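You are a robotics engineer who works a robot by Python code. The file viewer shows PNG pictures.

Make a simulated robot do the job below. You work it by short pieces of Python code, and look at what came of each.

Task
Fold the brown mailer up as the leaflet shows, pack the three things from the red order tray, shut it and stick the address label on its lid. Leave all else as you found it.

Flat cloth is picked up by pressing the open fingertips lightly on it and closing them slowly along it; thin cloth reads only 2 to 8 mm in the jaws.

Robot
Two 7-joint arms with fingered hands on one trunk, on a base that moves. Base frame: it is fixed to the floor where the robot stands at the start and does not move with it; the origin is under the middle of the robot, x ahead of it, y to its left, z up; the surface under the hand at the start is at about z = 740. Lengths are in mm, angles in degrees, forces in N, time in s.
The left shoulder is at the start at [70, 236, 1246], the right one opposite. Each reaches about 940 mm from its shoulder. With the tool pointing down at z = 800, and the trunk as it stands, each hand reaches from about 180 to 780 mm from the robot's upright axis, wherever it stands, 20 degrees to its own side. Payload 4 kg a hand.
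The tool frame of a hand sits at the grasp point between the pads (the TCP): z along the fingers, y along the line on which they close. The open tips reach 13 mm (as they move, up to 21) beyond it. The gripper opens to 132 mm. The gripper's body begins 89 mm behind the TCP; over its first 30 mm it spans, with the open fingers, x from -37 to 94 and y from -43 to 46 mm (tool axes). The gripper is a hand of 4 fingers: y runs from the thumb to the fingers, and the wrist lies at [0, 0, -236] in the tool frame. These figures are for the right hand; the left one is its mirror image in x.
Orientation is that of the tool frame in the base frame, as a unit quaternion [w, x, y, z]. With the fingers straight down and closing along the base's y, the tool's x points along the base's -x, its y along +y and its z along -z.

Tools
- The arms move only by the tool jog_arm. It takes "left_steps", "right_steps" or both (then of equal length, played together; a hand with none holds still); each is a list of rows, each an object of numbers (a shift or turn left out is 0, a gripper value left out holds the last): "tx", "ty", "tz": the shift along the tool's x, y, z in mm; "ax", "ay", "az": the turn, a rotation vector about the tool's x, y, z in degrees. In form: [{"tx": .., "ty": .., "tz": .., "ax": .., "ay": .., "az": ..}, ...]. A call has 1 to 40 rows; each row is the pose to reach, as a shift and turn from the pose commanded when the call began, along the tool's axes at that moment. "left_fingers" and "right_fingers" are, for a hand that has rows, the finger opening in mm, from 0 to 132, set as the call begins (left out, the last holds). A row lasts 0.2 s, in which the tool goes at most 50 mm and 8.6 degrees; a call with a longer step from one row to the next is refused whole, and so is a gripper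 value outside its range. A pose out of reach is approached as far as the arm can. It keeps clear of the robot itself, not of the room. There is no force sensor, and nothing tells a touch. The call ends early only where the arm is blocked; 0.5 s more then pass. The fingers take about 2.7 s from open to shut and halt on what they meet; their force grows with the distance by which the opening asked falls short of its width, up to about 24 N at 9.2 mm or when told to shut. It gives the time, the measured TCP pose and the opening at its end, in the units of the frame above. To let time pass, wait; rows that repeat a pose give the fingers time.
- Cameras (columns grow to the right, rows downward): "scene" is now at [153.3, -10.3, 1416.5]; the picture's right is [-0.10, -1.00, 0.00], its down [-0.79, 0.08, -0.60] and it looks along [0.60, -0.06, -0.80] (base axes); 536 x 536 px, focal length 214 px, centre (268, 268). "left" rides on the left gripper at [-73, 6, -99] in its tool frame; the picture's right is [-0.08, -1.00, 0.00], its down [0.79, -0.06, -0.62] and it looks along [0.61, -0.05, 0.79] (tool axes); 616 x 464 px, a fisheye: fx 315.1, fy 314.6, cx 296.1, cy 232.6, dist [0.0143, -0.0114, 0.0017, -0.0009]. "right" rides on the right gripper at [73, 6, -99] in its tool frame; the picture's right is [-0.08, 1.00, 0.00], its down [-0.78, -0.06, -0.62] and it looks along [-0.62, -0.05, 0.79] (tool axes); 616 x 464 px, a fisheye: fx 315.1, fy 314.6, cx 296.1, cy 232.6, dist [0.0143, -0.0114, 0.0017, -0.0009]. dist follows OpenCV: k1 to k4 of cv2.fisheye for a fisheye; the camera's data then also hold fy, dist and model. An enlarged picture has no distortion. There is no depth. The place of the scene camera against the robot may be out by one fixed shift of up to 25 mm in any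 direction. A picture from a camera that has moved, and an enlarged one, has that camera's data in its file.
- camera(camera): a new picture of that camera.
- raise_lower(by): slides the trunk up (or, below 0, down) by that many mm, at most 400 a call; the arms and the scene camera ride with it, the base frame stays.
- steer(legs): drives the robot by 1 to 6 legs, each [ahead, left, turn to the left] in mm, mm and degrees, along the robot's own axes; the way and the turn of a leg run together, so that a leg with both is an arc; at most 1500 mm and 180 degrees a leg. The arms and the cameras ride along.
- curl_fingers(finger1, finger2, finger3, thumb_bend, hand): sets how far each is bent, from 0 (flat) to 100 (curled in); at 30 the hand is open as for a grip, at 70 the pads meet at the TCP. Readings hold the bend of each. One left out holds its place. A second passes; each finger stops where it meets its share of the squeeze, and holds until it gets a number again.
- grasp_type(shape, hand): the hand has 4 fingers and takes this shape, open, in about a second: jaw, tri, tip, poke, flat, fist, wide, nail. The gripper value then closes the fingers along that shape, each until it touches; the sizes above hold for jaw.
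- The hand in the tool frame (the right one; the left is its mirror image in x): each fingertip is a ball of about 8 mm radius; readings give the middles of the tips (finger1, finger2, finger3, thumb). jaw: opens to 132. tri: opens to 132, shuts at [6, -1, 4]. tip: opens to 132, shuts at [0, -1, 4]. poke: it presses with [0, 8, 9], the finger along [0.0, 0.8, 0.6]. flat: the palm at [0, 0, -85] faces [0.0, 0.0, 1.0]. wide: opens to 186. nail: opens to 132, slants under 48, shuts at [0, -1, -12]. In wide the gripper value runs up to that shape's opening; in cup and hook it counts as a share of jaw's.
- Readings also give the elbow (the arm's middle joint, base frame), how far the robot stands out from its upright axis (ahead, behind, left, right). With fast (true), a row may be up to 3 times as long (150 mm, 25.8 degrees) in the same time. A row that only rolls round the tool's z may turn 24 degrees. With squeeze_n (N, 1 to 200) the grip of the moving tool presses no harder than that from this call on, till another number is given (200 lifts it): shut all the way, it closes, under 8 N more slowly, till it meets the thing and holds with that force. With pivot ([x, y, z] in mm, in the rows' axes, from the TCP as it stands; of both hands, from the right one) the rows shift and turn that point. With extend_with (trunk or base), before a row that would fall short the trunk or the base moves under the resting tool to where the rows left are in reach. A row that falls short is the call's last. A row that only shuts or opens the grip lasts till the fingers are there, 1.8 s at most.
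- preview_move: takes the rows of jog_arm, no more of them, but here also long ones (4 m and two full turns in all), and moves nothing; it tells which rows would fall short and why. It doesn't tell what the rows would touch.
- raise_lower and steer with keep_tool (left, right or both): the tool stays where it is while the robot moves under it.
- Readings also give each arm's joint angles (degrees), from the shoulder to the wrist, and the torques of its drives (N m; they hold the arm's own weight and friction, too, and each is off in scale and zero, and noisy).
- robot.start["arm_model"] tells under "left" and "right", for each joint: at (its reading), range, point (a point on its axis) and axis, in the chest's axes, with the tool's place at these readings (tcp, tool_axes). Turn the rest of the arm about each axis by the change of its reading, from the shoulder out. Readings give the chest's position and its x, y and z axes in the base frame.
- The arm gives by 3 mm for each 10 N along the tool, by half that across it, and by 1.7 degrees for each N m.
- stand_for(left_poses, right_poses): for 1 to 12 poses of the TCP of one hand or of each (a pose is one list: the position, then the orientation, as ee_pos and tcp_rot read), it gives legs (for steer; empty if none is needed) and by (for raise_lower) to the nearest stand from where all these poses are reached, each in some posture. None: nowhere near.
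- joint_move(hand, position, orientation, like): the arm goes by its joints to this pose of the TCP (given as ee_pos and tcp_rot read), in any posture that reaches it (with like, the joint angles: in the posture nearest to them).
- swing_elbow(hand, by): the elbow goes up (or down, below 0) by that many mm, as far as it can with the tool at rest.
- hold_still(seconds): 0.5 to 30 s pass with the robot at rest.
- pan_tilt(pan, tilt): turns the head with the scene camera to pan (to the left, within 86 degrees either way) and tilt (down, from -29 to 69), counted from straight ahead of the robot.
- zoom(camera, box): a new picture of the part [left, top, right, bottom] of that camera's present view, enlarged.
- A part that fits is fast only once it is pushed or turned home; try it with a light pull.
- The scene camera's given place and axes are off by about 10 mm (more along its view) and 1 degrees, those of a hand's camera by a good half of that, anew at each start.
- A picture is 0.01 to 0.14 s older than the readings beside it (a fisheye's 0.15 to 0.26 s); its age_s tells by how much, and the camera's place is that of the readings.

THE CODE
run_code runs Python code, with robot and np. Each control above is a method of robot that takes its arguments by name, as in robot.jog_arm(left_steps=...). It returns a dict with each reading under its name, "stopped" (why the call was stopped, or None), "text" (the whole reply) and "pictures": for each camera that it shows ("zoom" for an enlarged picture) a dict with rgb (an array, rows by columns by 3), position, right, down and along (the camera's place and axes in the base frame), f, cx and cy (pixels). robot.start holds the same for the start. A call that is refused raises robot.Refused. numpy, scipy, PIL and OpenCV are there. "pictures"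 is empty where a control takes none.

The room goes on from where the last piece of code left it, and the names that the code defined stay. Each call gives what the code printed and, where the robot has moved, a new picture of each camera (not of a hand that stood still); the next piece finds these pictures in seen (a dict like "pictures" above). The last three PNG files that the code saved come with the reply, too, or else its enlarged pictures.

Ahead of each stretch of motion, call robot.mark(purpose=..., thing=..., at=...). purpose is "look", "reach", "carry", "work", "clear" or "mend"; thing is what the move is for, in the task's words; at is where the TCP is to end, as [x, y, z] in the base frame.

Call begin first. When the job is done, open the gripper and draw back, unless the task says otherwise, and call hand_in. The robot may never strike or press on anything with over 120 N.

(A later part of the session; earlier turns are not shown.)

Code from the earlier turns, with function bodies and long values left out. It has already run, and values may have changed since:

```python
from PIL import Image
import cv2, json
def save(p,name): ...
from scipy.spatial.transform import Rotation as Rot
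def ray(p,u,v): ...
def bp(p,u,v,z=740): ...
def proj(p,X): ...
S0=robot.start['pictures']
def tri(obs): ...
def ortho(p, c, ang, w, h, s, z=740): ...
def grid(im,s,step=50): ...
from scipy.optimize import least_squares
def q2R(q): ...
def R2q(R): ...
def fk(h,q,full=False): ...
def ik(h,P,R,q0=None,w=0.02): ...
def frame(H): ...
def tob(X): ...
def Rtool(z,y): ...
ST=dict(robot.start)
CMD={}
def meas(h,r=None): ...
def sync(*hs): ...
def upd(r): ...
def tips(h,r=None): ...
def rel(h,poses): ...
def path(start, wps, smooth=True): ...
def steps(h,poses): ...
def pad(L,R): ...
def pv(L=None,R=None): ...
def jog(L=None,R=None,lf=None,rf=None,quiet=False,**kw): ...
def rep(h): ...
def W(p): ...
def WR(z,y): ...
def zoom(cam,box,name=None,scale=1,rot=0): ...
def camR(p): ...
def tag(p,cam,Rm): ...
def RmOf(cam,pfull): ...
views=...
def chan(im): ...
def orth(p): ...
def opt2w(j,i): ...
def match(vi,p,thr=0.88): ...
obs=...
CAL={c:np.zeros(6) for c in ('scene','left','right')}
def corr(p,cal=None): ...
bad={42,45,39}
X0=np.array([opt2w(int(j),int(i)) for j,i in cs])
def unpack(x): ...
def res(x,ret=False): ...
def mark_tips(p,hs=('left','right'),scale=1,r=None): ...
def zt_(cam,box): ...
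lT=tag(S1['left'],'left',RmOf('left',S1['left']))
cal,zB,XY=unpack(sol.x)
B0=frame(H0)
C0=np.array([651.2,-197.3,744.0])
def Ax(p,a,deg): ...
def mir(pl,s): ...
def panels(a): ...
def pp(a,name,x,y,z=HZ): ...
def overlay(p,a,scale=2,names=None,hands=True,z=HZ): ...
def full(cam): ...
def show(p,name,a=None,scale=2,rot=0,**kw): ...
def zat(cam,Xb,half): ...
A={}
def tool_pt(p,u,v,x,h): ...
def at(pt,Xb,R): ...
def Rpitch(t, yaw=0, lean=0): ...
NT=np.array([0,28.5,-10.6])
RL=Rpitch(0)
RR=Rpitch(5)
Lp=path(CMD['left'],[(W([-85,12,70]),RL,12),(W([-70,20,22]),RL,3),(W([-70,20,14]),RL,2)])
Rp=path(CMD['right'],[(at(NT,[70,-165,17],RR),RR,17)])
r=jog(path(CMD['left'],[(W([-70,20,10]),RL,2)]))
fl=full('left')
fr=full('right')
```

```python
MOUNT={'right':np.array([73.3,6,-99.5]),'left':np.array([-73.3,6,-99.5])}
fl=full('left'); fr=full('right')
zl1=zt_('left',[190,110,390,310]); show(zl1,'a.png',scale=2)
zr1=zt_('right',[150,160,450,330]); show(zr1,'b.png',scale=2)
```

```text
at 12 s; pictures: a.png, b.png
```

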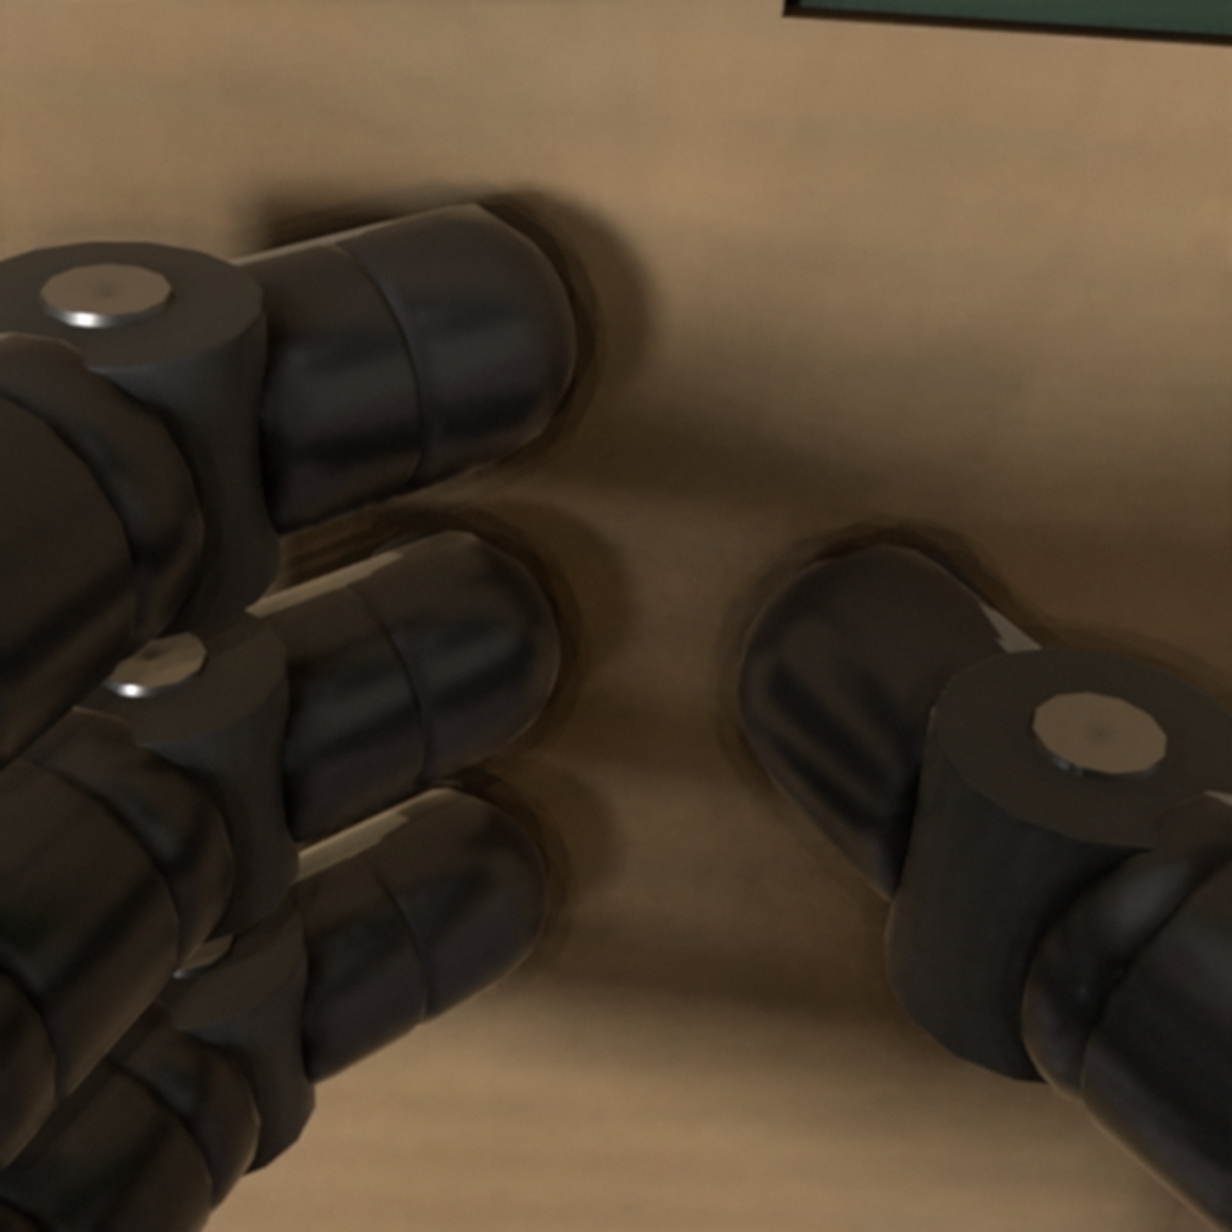

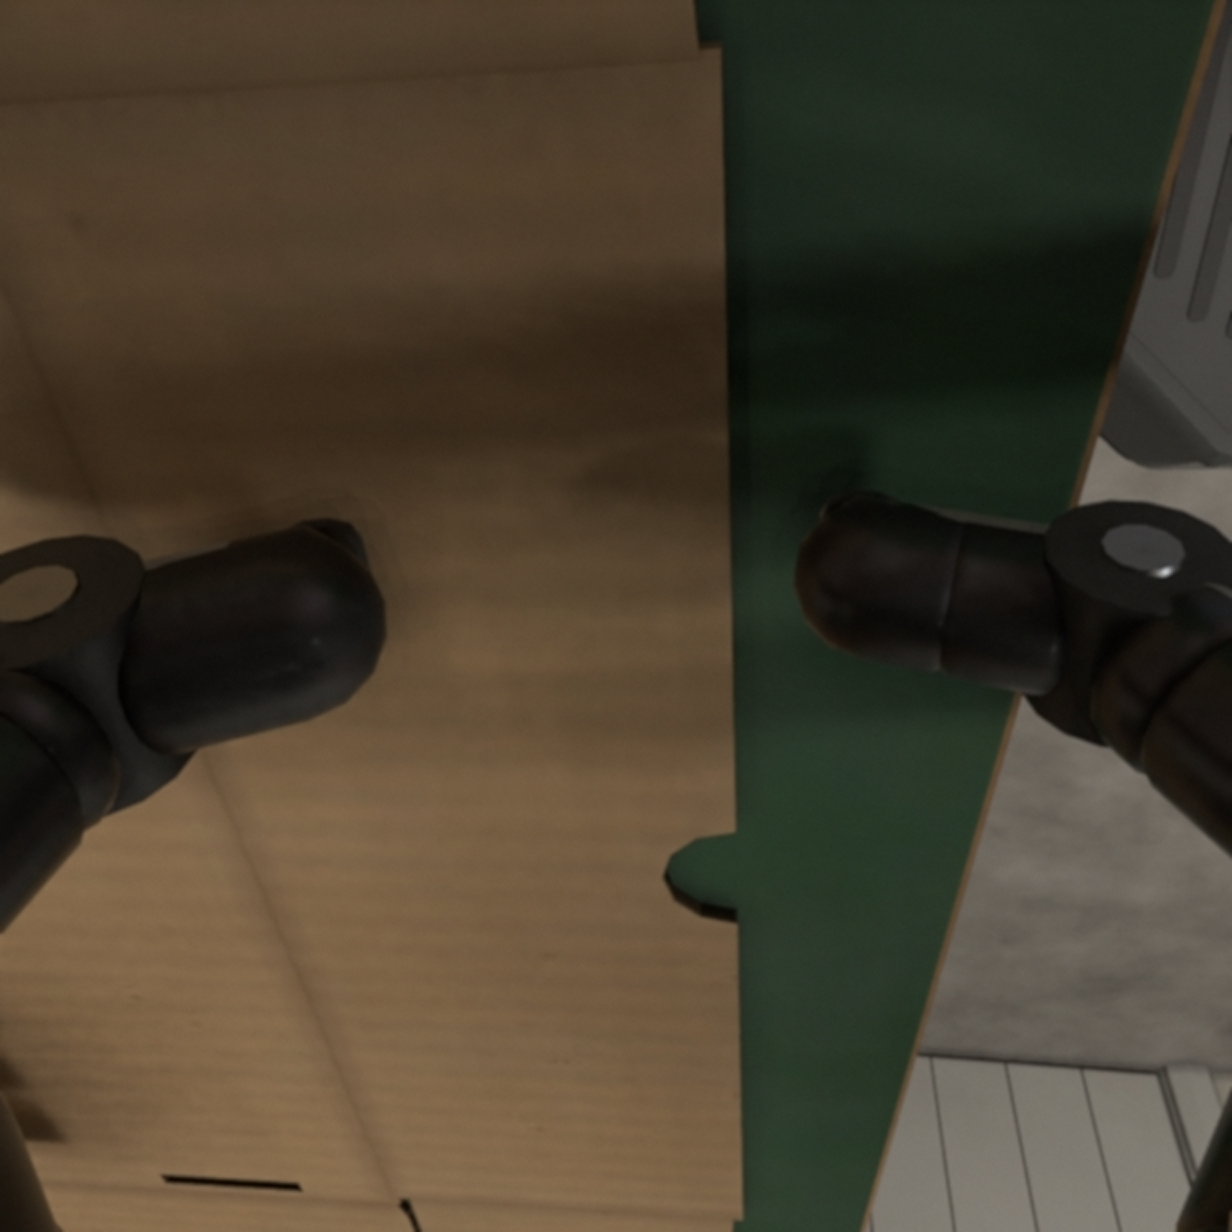

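```python
ZT=745.
nv0=len(views)
T0=list(range(nv0))
newv=[fl,fr,zr1,zt_('right',[0,0,300,220]),zt_('left',[20,20,260,200]),zt_('left',[300,20,560,200]),zt_('right',[150,280,400,450])]
ZT=743.
for p in newv:
    views.append(p); obs+=match(len(views)-1,p,0.85)
ob=[o for o in obs if o[1] not in bad]
# group the views by camera pose
keys=[]; gid=[]
for p in views:
    k=(p['cam'],)+tuple(np.round(p['position']).tolist())
    if k not in keys: keys.append(k)
    gid.append(keys.index(k))
print(keys)
def tipobs(p,h,pt,u,v,sg): return (p,h,np.array(pt,float),u,v,sg)
ft=ST['left_fingertips']; frt=ST['right_fingertips']; f0=robot.start['left_fingertips']
tipo=[tipobs(zl1,'left',ft[0],445/2-.25,342/2-.25,.3),tipobs(zl1,'left',ft[1],440/2-.25,655/2-.25,.3),tipobs(zl1,'left',ft[2],440/2-.25,897/2-.25,.3),tipobs(zl1,'left',ft[3],872/2-.25,678/2-.25,.3),
 tipobs(zr1,'right',frt[1],872/2-.25,576/2-.25,.3),tipobs(zr1,'right',frt[3],296/2-.25,617/2-.25,.3),
 tipobs(lT,'left',f0[0],219/2,315/2,1),tipobs(lT,'left',f0[1],241/2,411/2,1),tipobs(lT,'left',f0[2],266/2,493/2,1),tipobs(lT,'left',f0[3],926/2,451/2,1)]
ng=len(keys); raised={12,9,20,31,13,38,15,0,1,4,10,17,25,30,26,27,28,32,23,40,21,43,24,37,46,18,3,5,41,44,22,16}
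rl=sorted(raised)
def unp(x): return {'scene':x[0:6],'left':x[6:12],'right':x[12:18]},x[18],x[19:19+3*ng].reshape(-1,3),x[19+3*ng:19+3*ng+len(rl)],x[19+3*ng+len(rl):].reshape(-1,2)
def res2(x,ret=False):
    cal,z,go,dz,XY=unp(x); X=np.c_[XY,np.full(len(XY),z)]; X[rl,2]+=dz; out=[]; per=[]
    for vi,p in enumerate(views):
        o=np.array([a for a in ob if a[0]==vi])
        if not len(o): continue
        q=corr(p,cal); q['position']=q['position']+go[gid[vi]]; k=o[:,1].astype(int); e=proj(q,X[k])-o[:,2:]
        d=np.linalg.norm(X[k]-q['position'],axis=1); e=e*(d/p['f'])[:,None]; out.append(e.ravel()/0.5); per.append((vi,len(o),float(np.median(np.linalg.norm(e,axis=1)).round(2))))
    for p,h,pt,u,v,sg in tipo:
        Xw=p['position']+p['Rm']@(pt-MOUNT[h]); q=corr(p,cal); e=(proj(q,Xw)[0]-[u,v])*np.linalg.norm(Xw-q['position'])/p['f']; out.append(e/sg); per.append((h,e.round(1).tolist()))
    out+=[cal['scene']/[15,15,15,1,1,1],cal['left']/[4,4,4,.5,.5,.5],cal['right']/[4,4,4,.5,.5,.5],[(z-745)/1],go.ravel()/0.8,(dz-1)/3,(XY-X0[:,:2]).ravel()/50]
    return per if ret else np.concatenate(out)
x0=np.r_[CAL['scene'],CAL['left'],CAL['right'],745,np.zeros(3*ng+len(rl)),XY.ravel()]
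sol2=least_squares(res2,x0,loss='cauchy',f_scale=1.5,max_nfev=30); cal,zB,go,dz,XY2=unp(sol2.x)
print({k:v.round(2) for k,v in cal.items()},zB); print(go.round(1)); print(res2(sol2.x,True))
for k,d in zip(rl,dz): print(k,tob(np.r_[XY2[k],zB])[:2].round(),round(d,1),end='; ')
sl=XY2[[8,14,11,7]].mean(0); sr=XY2[[29,33,19,34]].mean(0); print('\n',tob(np.r_[sl,zB]),tob(np.r_[sr,zB]))
```

```text
13 left 13 [-2.5  4. ]
14 right 10 [-5.75  3.  ]
15 right 2 [-4.   2.5]
16 right 2 [-1.25  2.75]
17 left 2 [-3.    3.75]
18 left 1 [-3.  7.]
19 right 6 [-11.75   2.75]
[('scene', 153.0, -10.0, 1416.0), ('right', 493.0, -330.0, 1077.0), ('left', 514.0, 210.0, 1119.0), ('right', 550.0, -380.0, 980.0), ('left', 542.0, 27.0, 1120.0), ('scene', 308.0, -322.0, 1417.0), ('left', 607.0, -61.0, 858.0), ('right', 576.0, -392.0, 852.0)]
{'scene': array([-1.07, -9.31, -1.92, -0.39, -0.08,  0.56]), 'left': array([ 2.05, -1.61,  1.28,  0.27, -0.1 ,  0.43]), 'right': array([-0.86,  1.95, -0.27,  0.28,  0.25,  0.32])} 744.1952408683771
[[-0.1  0.3  0.1]
 [-0.2  0.8 -0.1]
 [-0.7 -4.8  0.3]
 [ 0.3 -0.5  0.1]
 [ 1.1 -1.2  0.2]
 [ 0.2 -0.3 -0.1]
 [-2.  -1.5  0.5]
 [-0.   1.7 -1.5]]
[(0, 42, 0.3), (1, 9, 0.67), (2, 14, 0.43), (3, 30, 0.92), (4, 9, 0.45), (5, 19, 0.41), (6, 17, 0.85), (7, 12, 0.42), (8, 24, 0.27), (9, 9, 0.46), (10, 7, 0.6), (11, 11, 0.68), (12, 21, 0.27), (13, 13, 0.89), (14, 9, 0.37), (15, 2, 0.77), (16, 2, 0.47), (17, 2, 0.55), (18, 1, 1.34), (19, 6, 0.63), ('left', [-0.7, -0.2]), ('left', [0.2, -0.3]), ('left', [0.0, -0.1]), ('left', [-0.7, 0.2]), ('right', [0.1, -0.2]), ('right', [-2.0, 0.4]), ('left', [1.2, 1.0]), ('left', [0.4, 0.4]), ('left', [1.0, 0.2]), ('left', [0.5, 1.1])]
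0 [-186.  -79.] 0.8; 1 [187. -79.] 1.2; 3 [187.  82.] 1.5; 4 [-272.  -69.] 1.0; 5 [-189.   81.] 1.3; 9 [  11. -149.] 0.2; 10 [-272.   71.] 1.3; 12 [ -11. -149.] 0.3; 13 [-187. -132.] 0.7; 15 [ 185. -132.] 1.9; 16 [-112.  296.] 1.0; 17 [272. -68.] 1.0; 18 [186. 134.] 1.6; 20 [-115. -151.] -0.1; 21 [172. 274.] -0.8; 22 [102. 307.] 0.9; 23 [-173.  271.] 1.7; 24 [-187.  133.] 2.1; 25 [275. -26.] 1.5; 26 [-276.   29.] 1.0; 27 [-274.  -23.] 1.2; 28 [-275.  -56.] 1.0; 30 [275. -51.] 1.7; 31 [ 114. -150.] 0.1; 32 [-275.   58.] 1.2; 37 [-165.  147.] 2.3; 38 [-163. -145.] 0.7; 40 [-174.  215.] 1.4; 41 [101. 358.] 1.1; 43 [175. 220.] -2.0; 44 [-90. 369.] 1.3; 46 [161. 147.] 2.2; 
 [-112.3715219     1.26037498    0.19524087] [111.83174186   0.39142087   0.19524087]
at 12 s; pictures: 057_zoom.png, 058_zoom.png, 059_zoom.png
```

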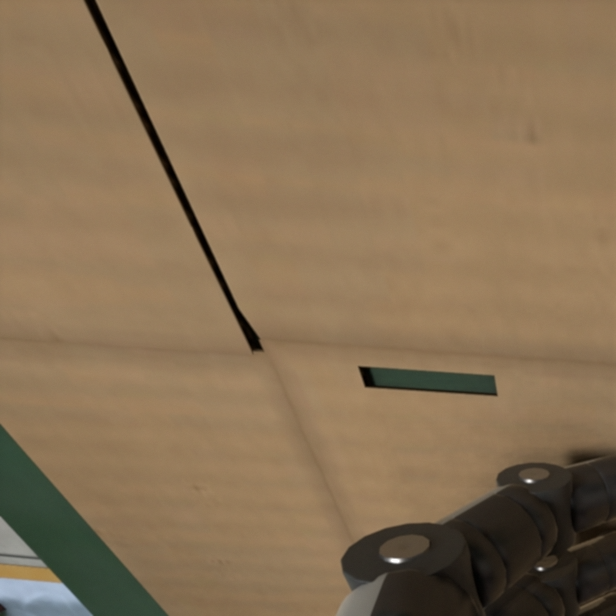

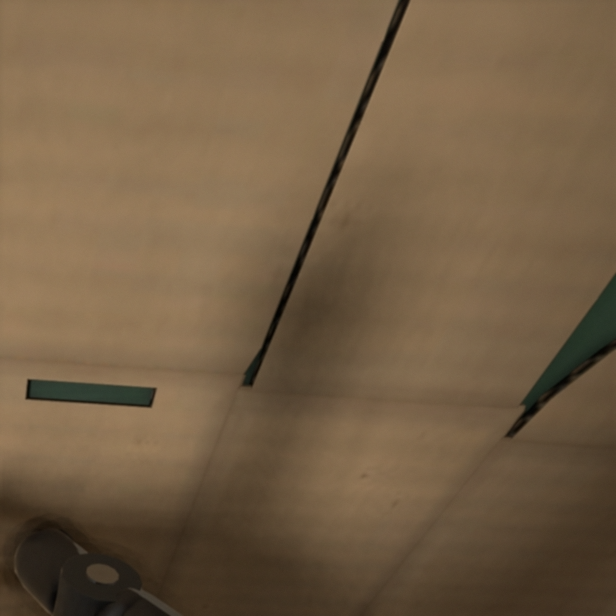

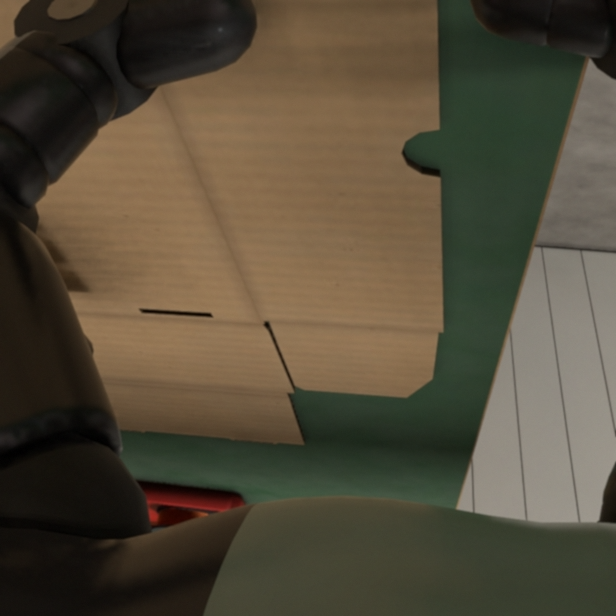

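```python
CAL.update(cal)
C0=C0+B0@[-0.3,0.7,0]; C0[2]=742.3; H0=24.65; B0=frame(H0); TH=2.;HZ=1.
def mark_tips(p,hs=('left','right'),scale=1,r=None):
    im=cv2.resize(p['rgb'],None,fx=scale,fy=scale,interpolation=cv2.INTER_CUBIC); q=corr(p)
    for h in hs:
        if h==p['cam']: continue
        for t in tips(h,r):
            d=t-q['position']
            if d@q['along']<10: continue
            n=d/np.linalg.norm(d); a=np.cross(n,[0.3,0.5,0.8]); a/=np.linalg.norm(a); b=np.cross(n,a)
            c=proj(q,[t+8*(a*np.cos(k)+b*np.sin(k)) for k in np.linspace(0,6.283,25)])
            cv2.polylines(im,[((c+.5)*scale-.5).round().astype(np.int32)],True,(0,255,255),1)
    return im
RR=Rpitch(5)
print(tob(CMD['right'][0]+CMD['right'][1]@NT))
Rp=path(CMD['right'],[(at(NT,[70,-162,8.3],RR),RR,3),(at(NT,[70,-151.5,8.3],RR),RR,4)],smooth=False)
robot.mark(purpose='work',thing='get a nail under the front wall of the brown mailer',at=Rp[-1][0].tolist())
r=jog(R=Rp); print(r['right_joint torques'],r['right_fingertips'])
show(zt_('right',[280,170,450,300]),'a.png',scale=1.5); show(zat('left',[70,-150,5],45),'b.png',scale=1.5)
```

```text
[  70.58909384 -165.57705104   18.7       ]
right tcp [  72.5 -123.    -0.7] err [ 2.5 -0.9 -0.9] rot err [0.1 0.1 0.2] open 39.3 q [87, 23, -125, 114, -57, -22, -3] 
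    tips [[95.7, -224.7, 0.9], [72.7, -152.4, 7.3], [50.1, -225.1, 1.7], [72.9, -93.8, 14.6]] bend [1.0, 62.0, 1.0, 43.0]
[19.15, 0.32, 5.97, 1.39, -0.05, 0.02, -0.02] [[22.9, 101.2, -10.7], [0.1, 28.5, -10.6], [-22.7, 101.4, -11.4], [0.5, -30.5, -12.6]]
at 14 s; pictures: scene, right, a.png, b.png
```

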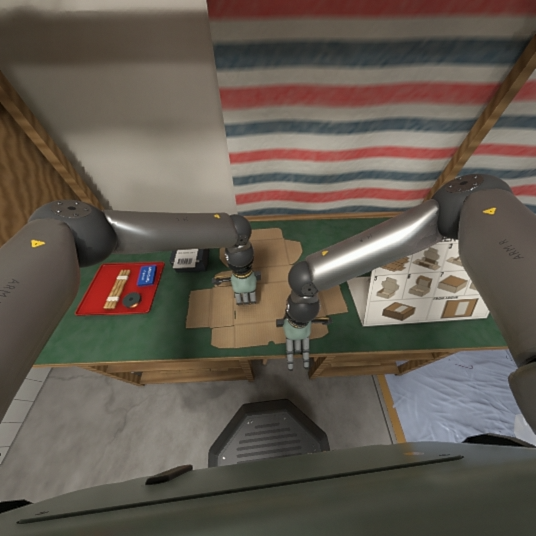

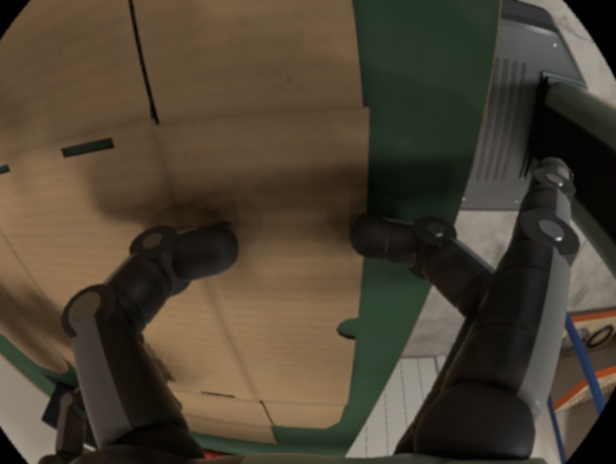

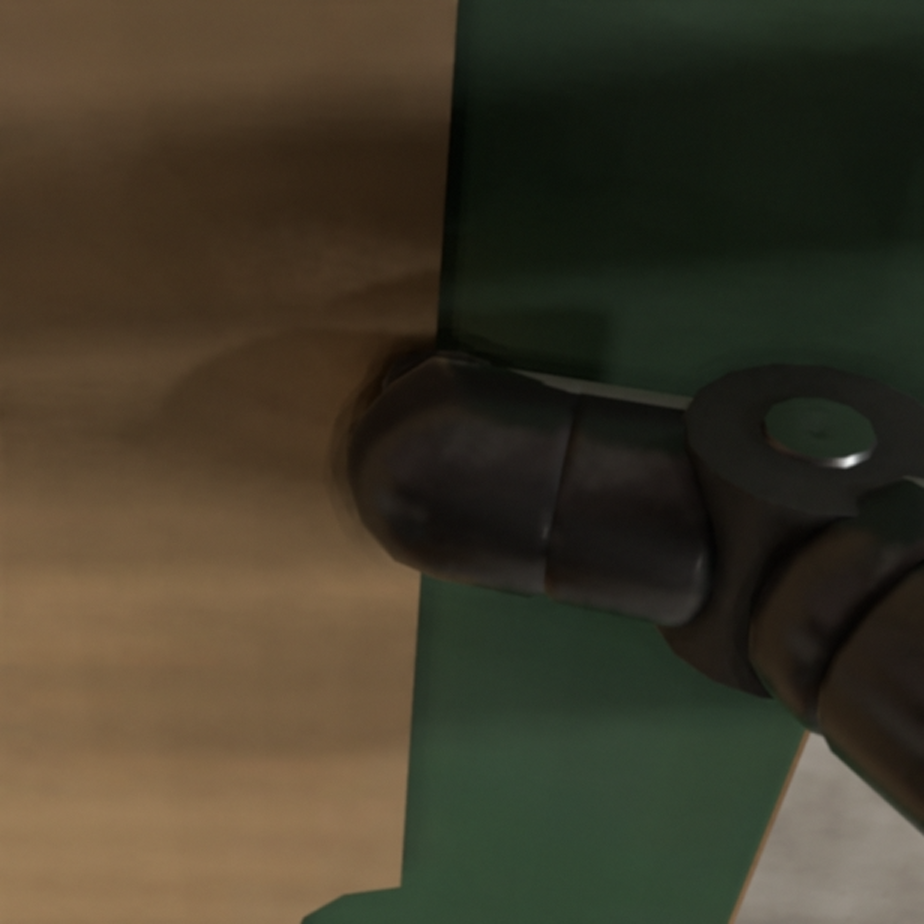

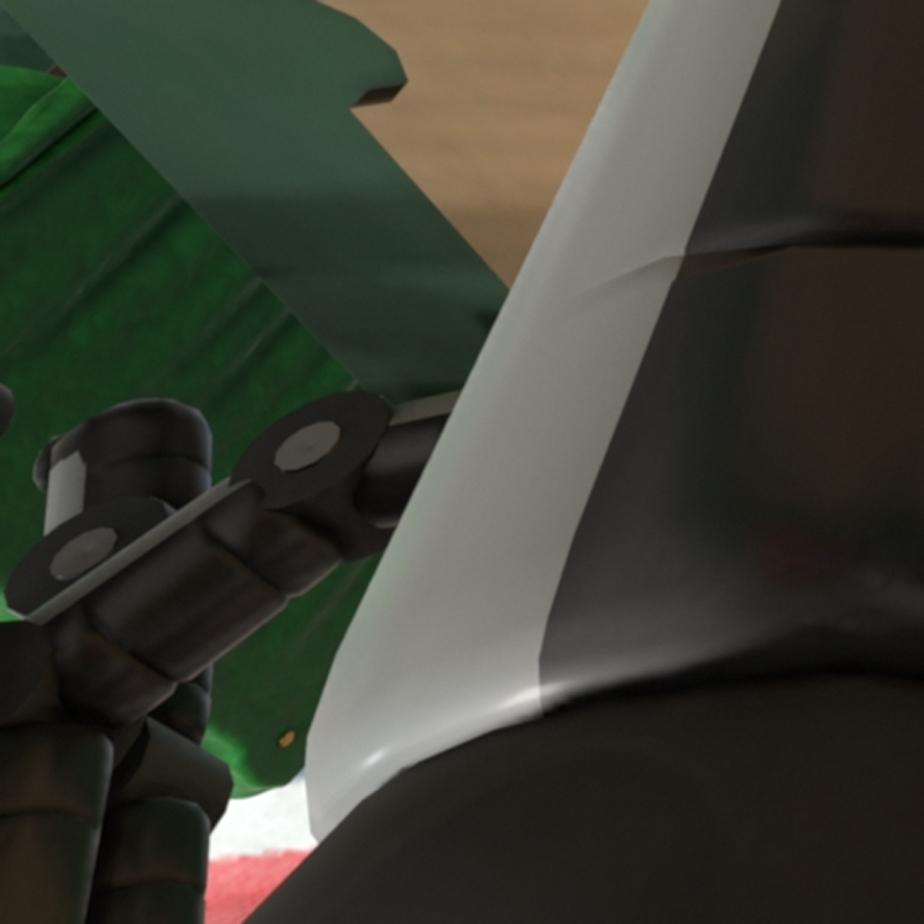

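```python
Rp=path(CMD['right'],[(at(NT,[70,-160,8.3],RR),RR,2),(at(NT,[70,-160.5,4.3],RR),RR,2)],smooth=False)
robot.mark(purpose='mend',thing='get a nail under the front wall of the brown mailer',at=Rp[-1][0].tolist())
r=jog(R=Rp); print(r['right_joint torques'],r['right_fingertips'])
show(zt_('right',[280,170,450,300]),'a.png',scale=1.5)
p=full('right'); P,R=meas('right'); print((p['position']-P)@R)
```

```text
right tcp [  72.4 -130.7   -3.4] err [2.4 0.4 0.4] rot err [-0.   0.1  0.2] open 39.6 q [86, 23, -125, 115, -57, -24, -2] 
    tips [[95.7, -232.4, -1.6], [72.2, -158.7, 5.4], [50.1, -232.8, -0.8], [72.9, -101.4, 11.8]] bend [1.0, 63.0, 1.0, 43.0]
[19.12, 0.45, 5.79, 1.22, -0.11, -0.11, -0.02] [[22.9, 101.2, -10.7], [-0.3, 27.1, -11.2], [-22.7, 101.4, -11.4], [0.5, -30.5, -12.6]]
[  73.2905339     6.91103602 -101.26487655]
at 15 s; pictures: scene, right, a.png
```

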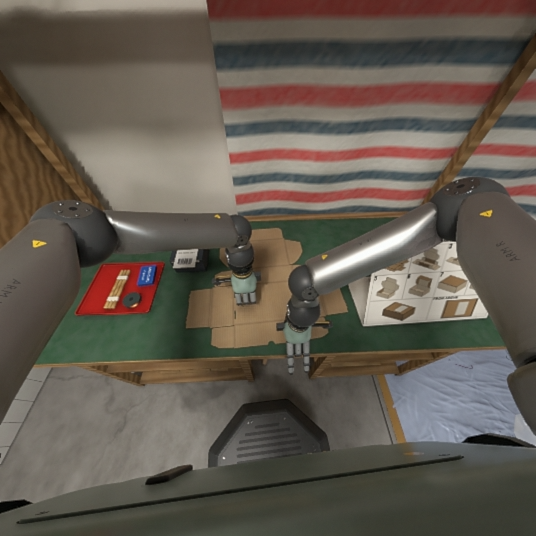

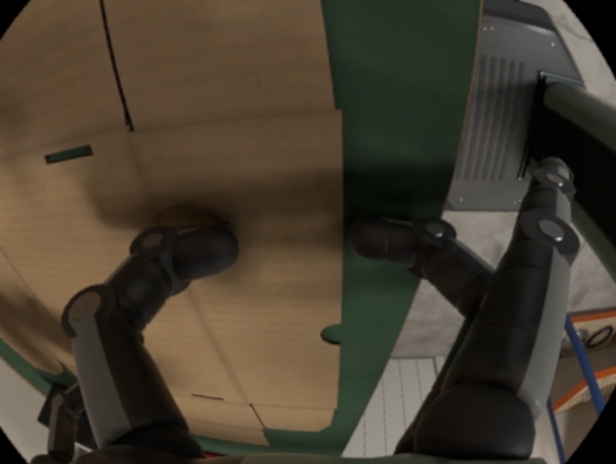

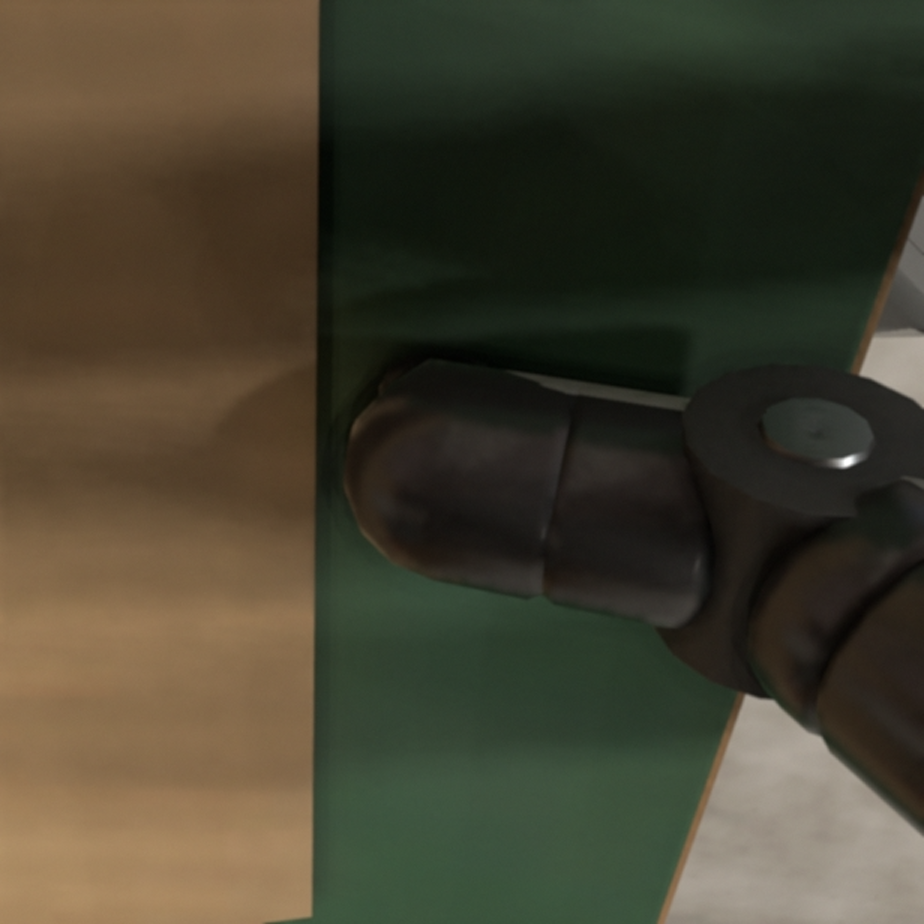

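```python
Rp=path(CMD['right'],[(at(NT,[70,-152.5,4.6],RR),RR,4)],smooth=False)
robot.mark(purpose='work',thing='get a nail under the front wall of the brown mailer',at=Rp[-1][0].tolist())
r=jog(R=Rp); print(r['right_joint torques'],r['right_fingertips'])
show(zt_('right',[280,170,450,300]),'a.png',scale=1.5); show(full('right'),'b.png',A)
```

```text
right tcp [  71.4 -124.6   -1.7] err [ 1.4 -1.4  1.8] rot err [-0.2  0.1  0.2] open 41.8 q [86, 23, -125, 114, -57, -22, -3] 
    tips [[94.7, -226.2, 0.4], [70.4, -155.2, 5.9], [49.1, -226.6, 1.2], [71.9, -95.2, 13.4]] bend [1.0, 61.0, 1.0, 43.0]
[19.72, 0.67, 6.76, 0.66, 0.22, -0.5, -0.05] [[22.9, 101.2, -10.7], [-1.1, 29.9, -10.2], [-22.7, 101.4, -11.4], [0.5, -30.5, -12.6]]
at 17 s; pictures: scene, right, a.png, b.png
```

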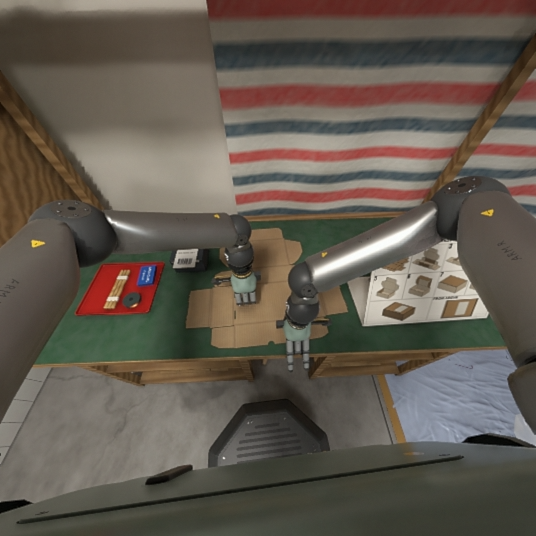

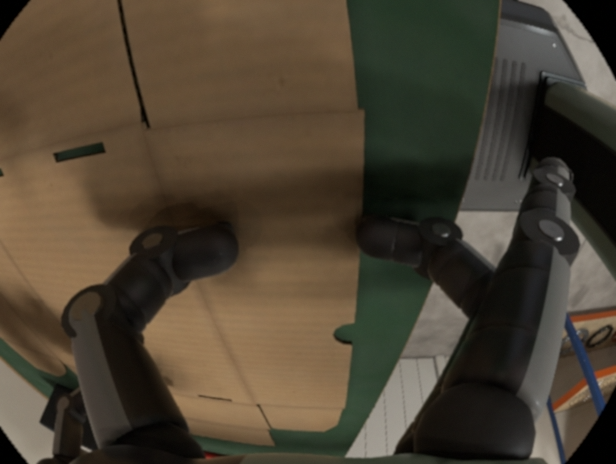

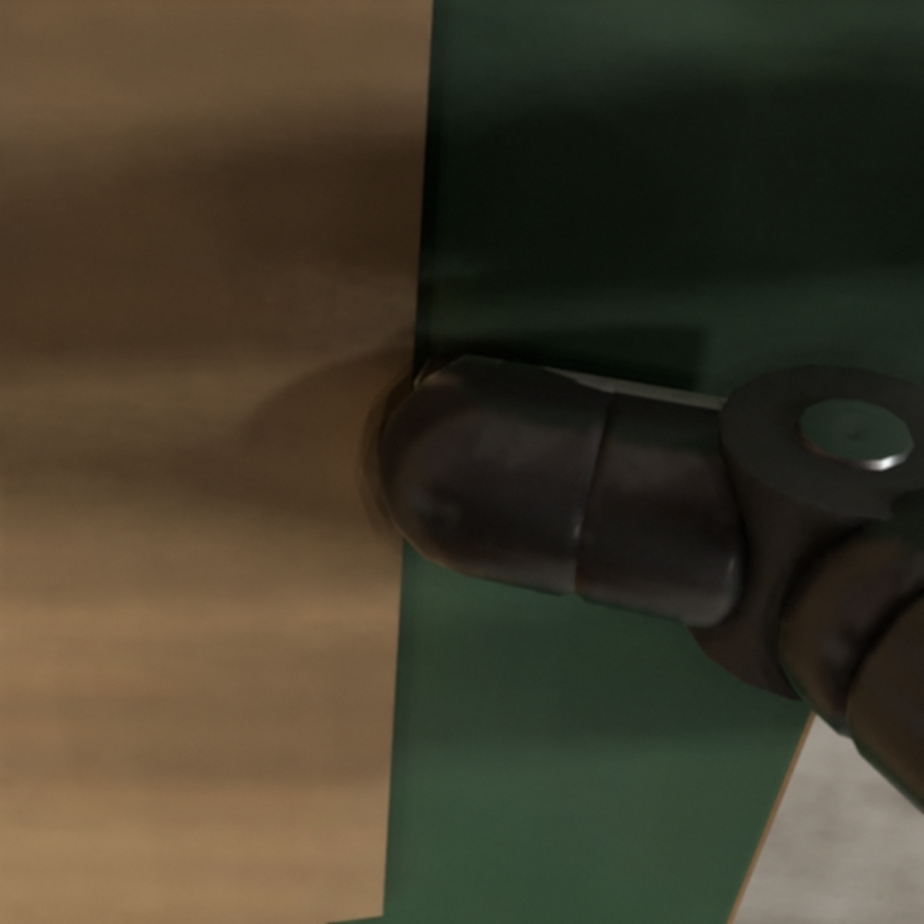

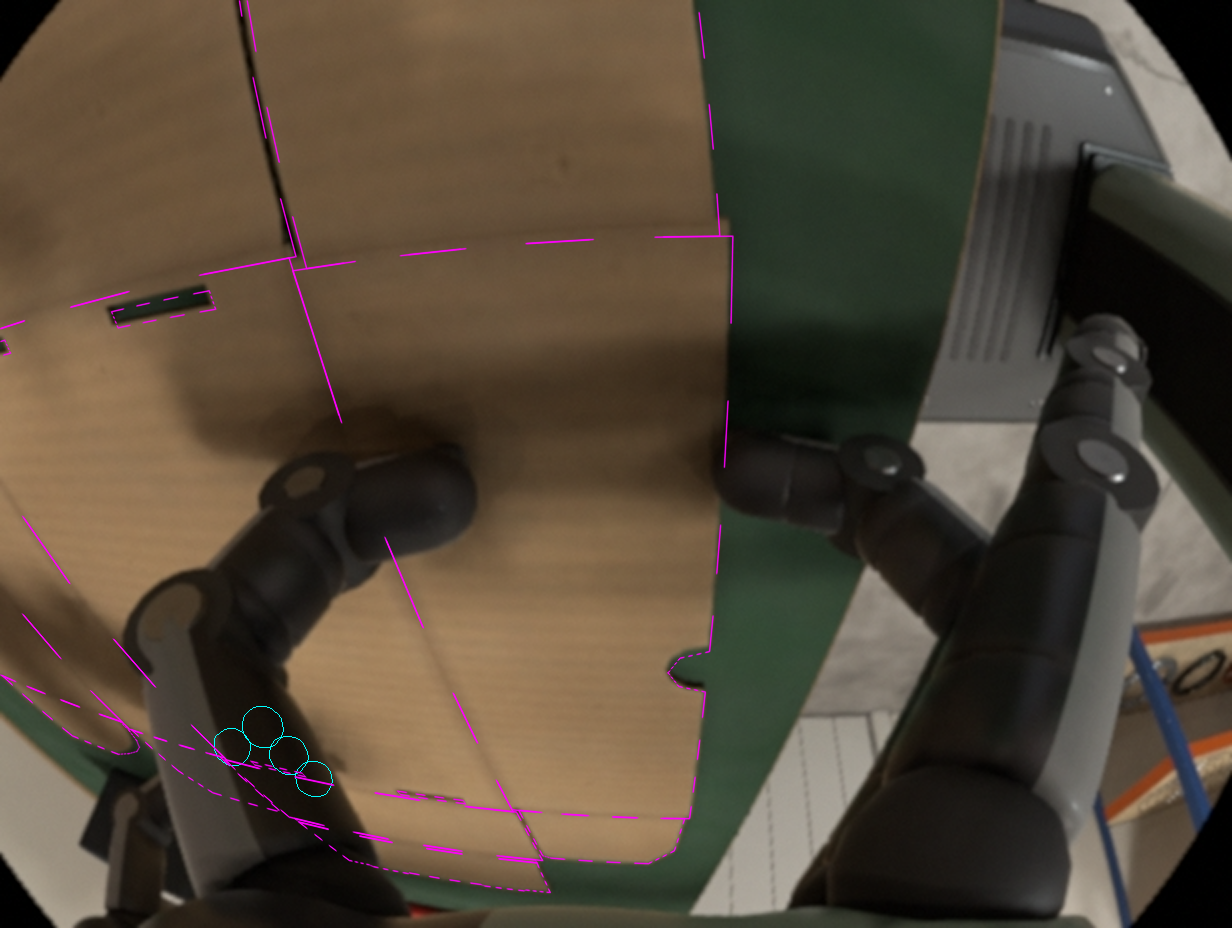

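```python
def fw(th,ex=1.0): 
    t=np.radians(th); return [70,-152.5+74.5-(74.5-ex)*np.cos(t),6+(74.5-ex)*np.sin(t)]
Rp=[(at(NT,fw(th),RR),RR) for th in (0.5,2,5,9,14,19,25)]
robot.mark(purpose='work',thing='fold up the front wall of the brown mailer',at=Rp[-1][0].tolist())
r=jog(R=Rp); print(r['right_joint torques'],r['right_fingertips'])
show(zt_('right',[280,170,450,300]),'a.png',scale=1.5); show(full('left'),'b.png',dict(F=25))
```

```text
right tcp [  70.2 -114.6   27.7] err [ 0.2  0.7 -1.3] rot err [-0.   0.1  0.2] open 39.0 q [90, 24, -123, 117, -60, -20, -1] 
    tips [[93.4, -216.3, 29.5], [70.1, -142.9, 36.4], [47.8, -216.7, 30.3], [70.6, -85.3, 42.9]] bend [1.0, 62.0, 1.0, 43.0]
[19.83, -0.06, 6.76, 0.69, -0.25, 0.19, -0.02] [[22.9, 101.2, -10.7], [-0.2, 27.4, -11.1], [-22.7, 101.4, -11.4], [0.5, -30.5, -12.6]]
at 19 s; pictures: scene, right, a.png, b.png
```

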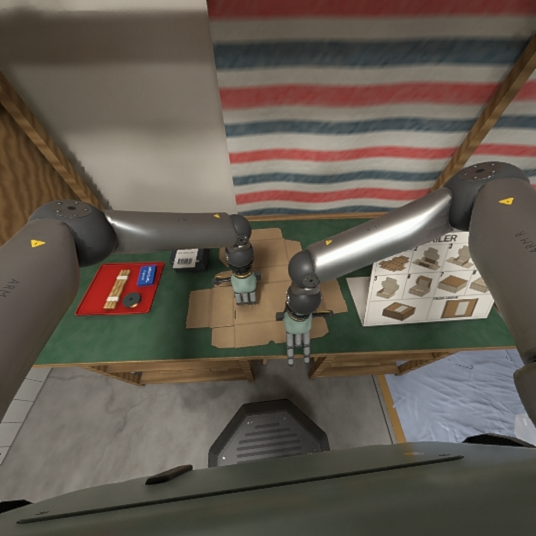

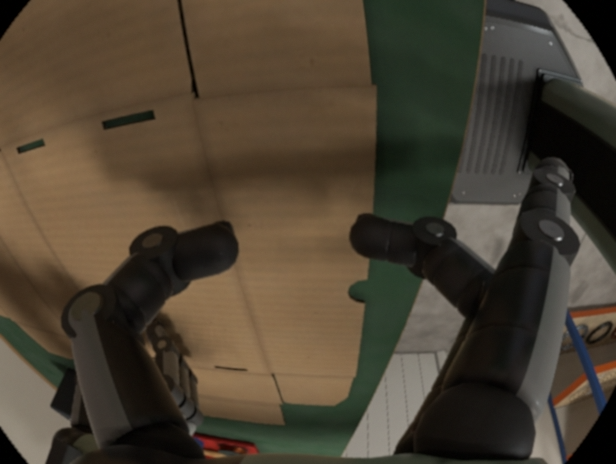

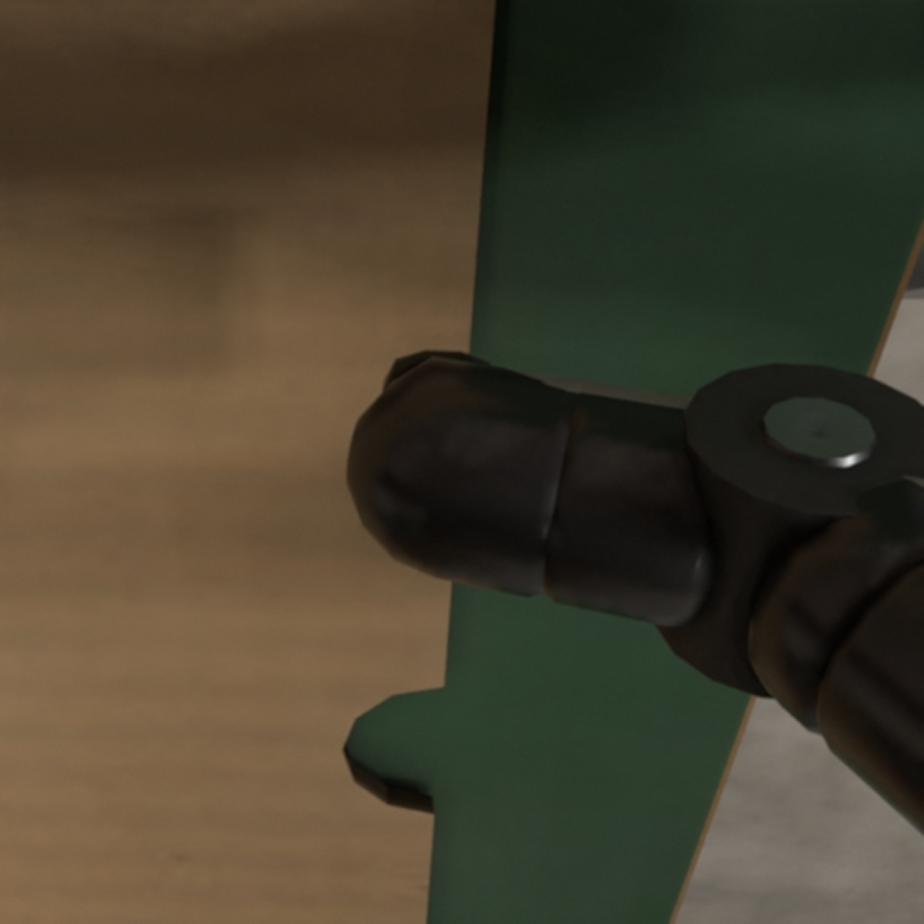

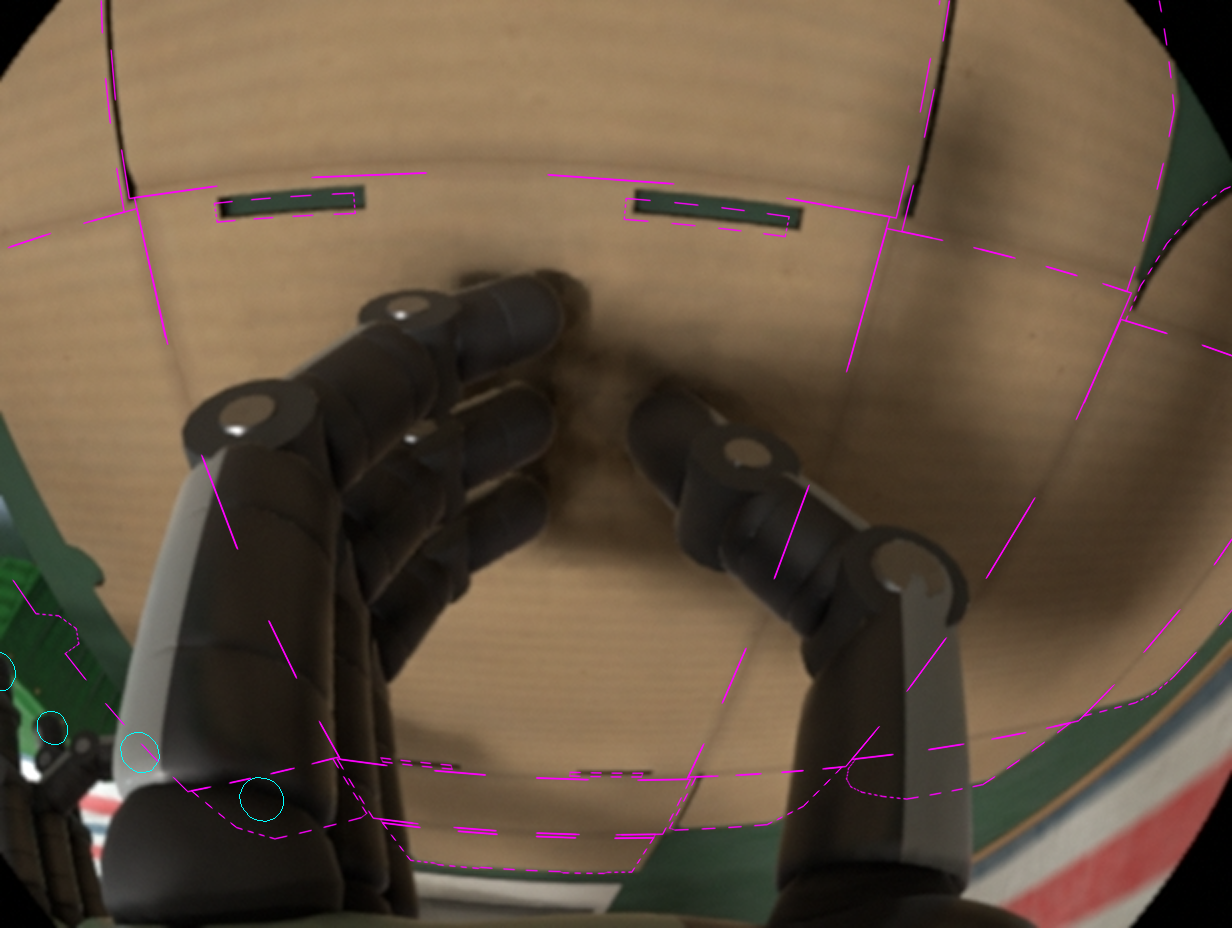

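```python
C0[2]=740.3; TH=2.6; HZ=1.3
pe=zt_('scene',[100,290,400,420]); qe=corr(pe)
O=ortho(qe,W([-50,-180,0])[:2],H0,1400,300,0.6,740.3); Image.fromarray(grid(O,0.6,50)).save('a.png')
def toch(Xw,Rw=None):
    Rc=np.array(ST['chest axes']); c=np.array(ST['chest position'])
    Rc=Rc if abs(Rc[0,1])<1e-9 else Rc
    a=np.radians(ST['robot x, y, heading'][2]); M=np.array([[np.cos(a),-np.sin(a),0],[np.sin(a),np.cos(a),0],[0,0,1]])
    return M.T@(Xw-c),(None if Rw is None else M.T@Rw),M,c
def ikw(h,P,R,q0=None,db=(0,0,0)):
    p,r,M,c=toch(P-B0@np.array(db,float),R); q,ep,er=ik(h,p,r,q0 if q0 is not None else ST[h+'_joint angles']); pts=fk(h,q,True)[2]
    return q,round(ep,1),round(er,1),tob(M@pts[3]+c+B0@np.array(db,float)).round(),tob(M@pts[5]+c+B0@np.array(db,float)).round()
print('robot',tob(np.r_[ST['robot x, y, heading'][:2],740]))
q=None
for nm,p,z,y in [('pre',[-260,20,80],[.94,0,-.34],[0,0,-1]),('in',[-140,20,80],[.94,0,-.34],[0,0,-1]),('45',[-140,0,100],[.94,0,-.34],[0,.7,-.7]),('90',[-140,-100,100],[.94,0,-.34],[0,1,0]),('115',[-140,-140,80],[.94,0,-.34],[0,.9,.4])]:
    o=ikw('left',W(p),WR(z,y),q); q=o[0]; print(nm,q.round(),o[1:])
for nm,p,t in [('press',[0,-170,10],0),('tilt',[0,-175,10],25)]:
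    o=ikw('right',W(p),Rpitch(t)); print(nm,o[0].round(),o[1:])
```

```text
robot [-3.75036824e+01 -5.16099116e+02 -3.00000000e-01]
pre [  68.   53. -113.   68.   -5.   64. -133.] (np.float64(0.0), np.float64(0.0), array([-531., -239.,  405.]), array([-482.,   20.,  160.]))
in [  64.   47. -103.   77.  -11.   48. -134.] (np.float64(0.0), np.float64(0.0), array([-506., -222.,  384.]), array([-362.,   20.,  160.]))
45 [  77.   48. -127.   85.   12.   45. -166.] (np.float64(0.0), np.float64(0.0), array([-512., -209.,  431.]), array([-362.,    0.,  180.]))
90 [  67.   36. -147.   67.   70.   56. -172.] (np.float64(25.7), np.float64(19.4), array([-462., -191.,  368.]), array([-380.,  -37.,  104.]))
115 [  59.   30. -144.   51.   84.   65. -172.] (np.float64(39.8), np.float64(26.8), array([-431., -199.,  322.]), array([-374.,  -30.,   80.]))
press [  83.   12. -119.  112.  -63.  -17.    8.] (np.float64(0.0), np.float64(0.0), array([ 244., -106.,  451.]), array([   0., -170.,  246.]))
tilt [  84.   -6. -132.  121.  -74.  -45.   42.] (np.float64(0.0), np.float64(0.0), array([ 141., -108.,  449.]), array([   0., -275.,  224.]))
at 19 s; pictures: a.png
```

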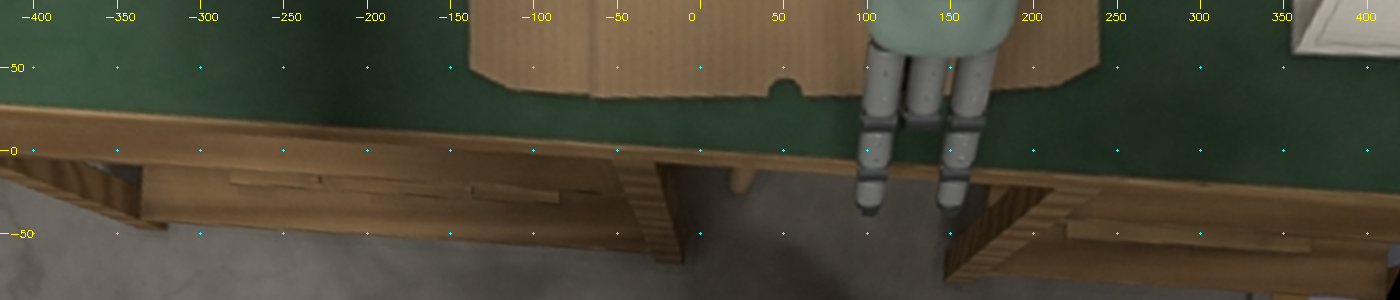

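```python
Cn=W([-57.7,-147.4,0]); Hn=21.05; Bn=frame(Hn)
upd(robot.grasp_type(shape='jaw',hand='right')); print(ST['right_gripper_width'])
RR=Rpitch(0)
Rp=path(CMD['right'],[(W([45,-55,48]),Rpitch(2),5),(W([30,-18,24]),RR,4),(W([30,-18,12.5]),RR,3)])
RLw=Bn@Rtool([.707,0,-.707],[0,-1,0])
Lp=path(CMD['left'],[(W([-78,20,50]),Rpitch(0),2),(Cn+Bn@[-250,150,140],RLw,10)])
pv(Lp,Rp)
robot.mark(purpose='reach',thing='floor of the brown mailer, to slide it to the bench edge',at=Rp[-1][0].tolist())
r=jog(Lp,Rp,rf=80); print(r['right_fingertips'],r['right_joint torques'])
```

```text
132.0
L steps 12 (np.float64(35.6), np.float64(4.5))
R steps 12 (np.float64(16.2), np.float64(0.6))
every row is in reach
left fingertips at the last pose, as now bent (base frame): [[527.0, 88.0, 862.0], [533.0, 72.0, 877.0], [539.0, 57.0, 894.0], [561.0, 85.0, 879.0]]
right fingertips at the last pose, as now bent (base frame): [[591.0, -285.0, 747.0], [583.0, -263.0, 747.0], [571.0, -243.0, 748.0], [716.0, -202.0, 748.0]]
left tcp [-297.6   20.   138.9] err [ 0.2  2.  -1.1] rot err [-0.   0.  -0.2] open 12.0 q [86, 59, -108, 84, -49, 41, -62] 
    tips [[-310.9, 7.3, 119.1], [-295.0, 6.2, 135.4], [-279.4, 4.3, 151.3], [-294.4, 34.4, 136.2]] bend [66.0, 66.0, 66.0, 66.0]
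right tcp [ 30.8 -16.8  15.9] err [0.8 1.2 3.4] rot err [-0.5  0.1  0.3] open 79.3 q [88, 14, -121, 89, -58, -1, -15] 
    tips [[54.1, -64.7, 11.2], [30.9, -64.5, 11.1], [7.9, -64.7, 11.7], [30.1, 32.0, 11.7]] bend [46.0, 46.0, 46.0, 46.0]
[[23.1, 48.0, 5.1], [-0.1, 47.7, 5.2], [-23.1, 47.8, 4.6], [-0.4, -48.8, 3.8]] [19.6, -0.28, 5.06, -0.27, 0.27, -0.01, 0.04]
at 23 s; pictures: scene, right, left
```

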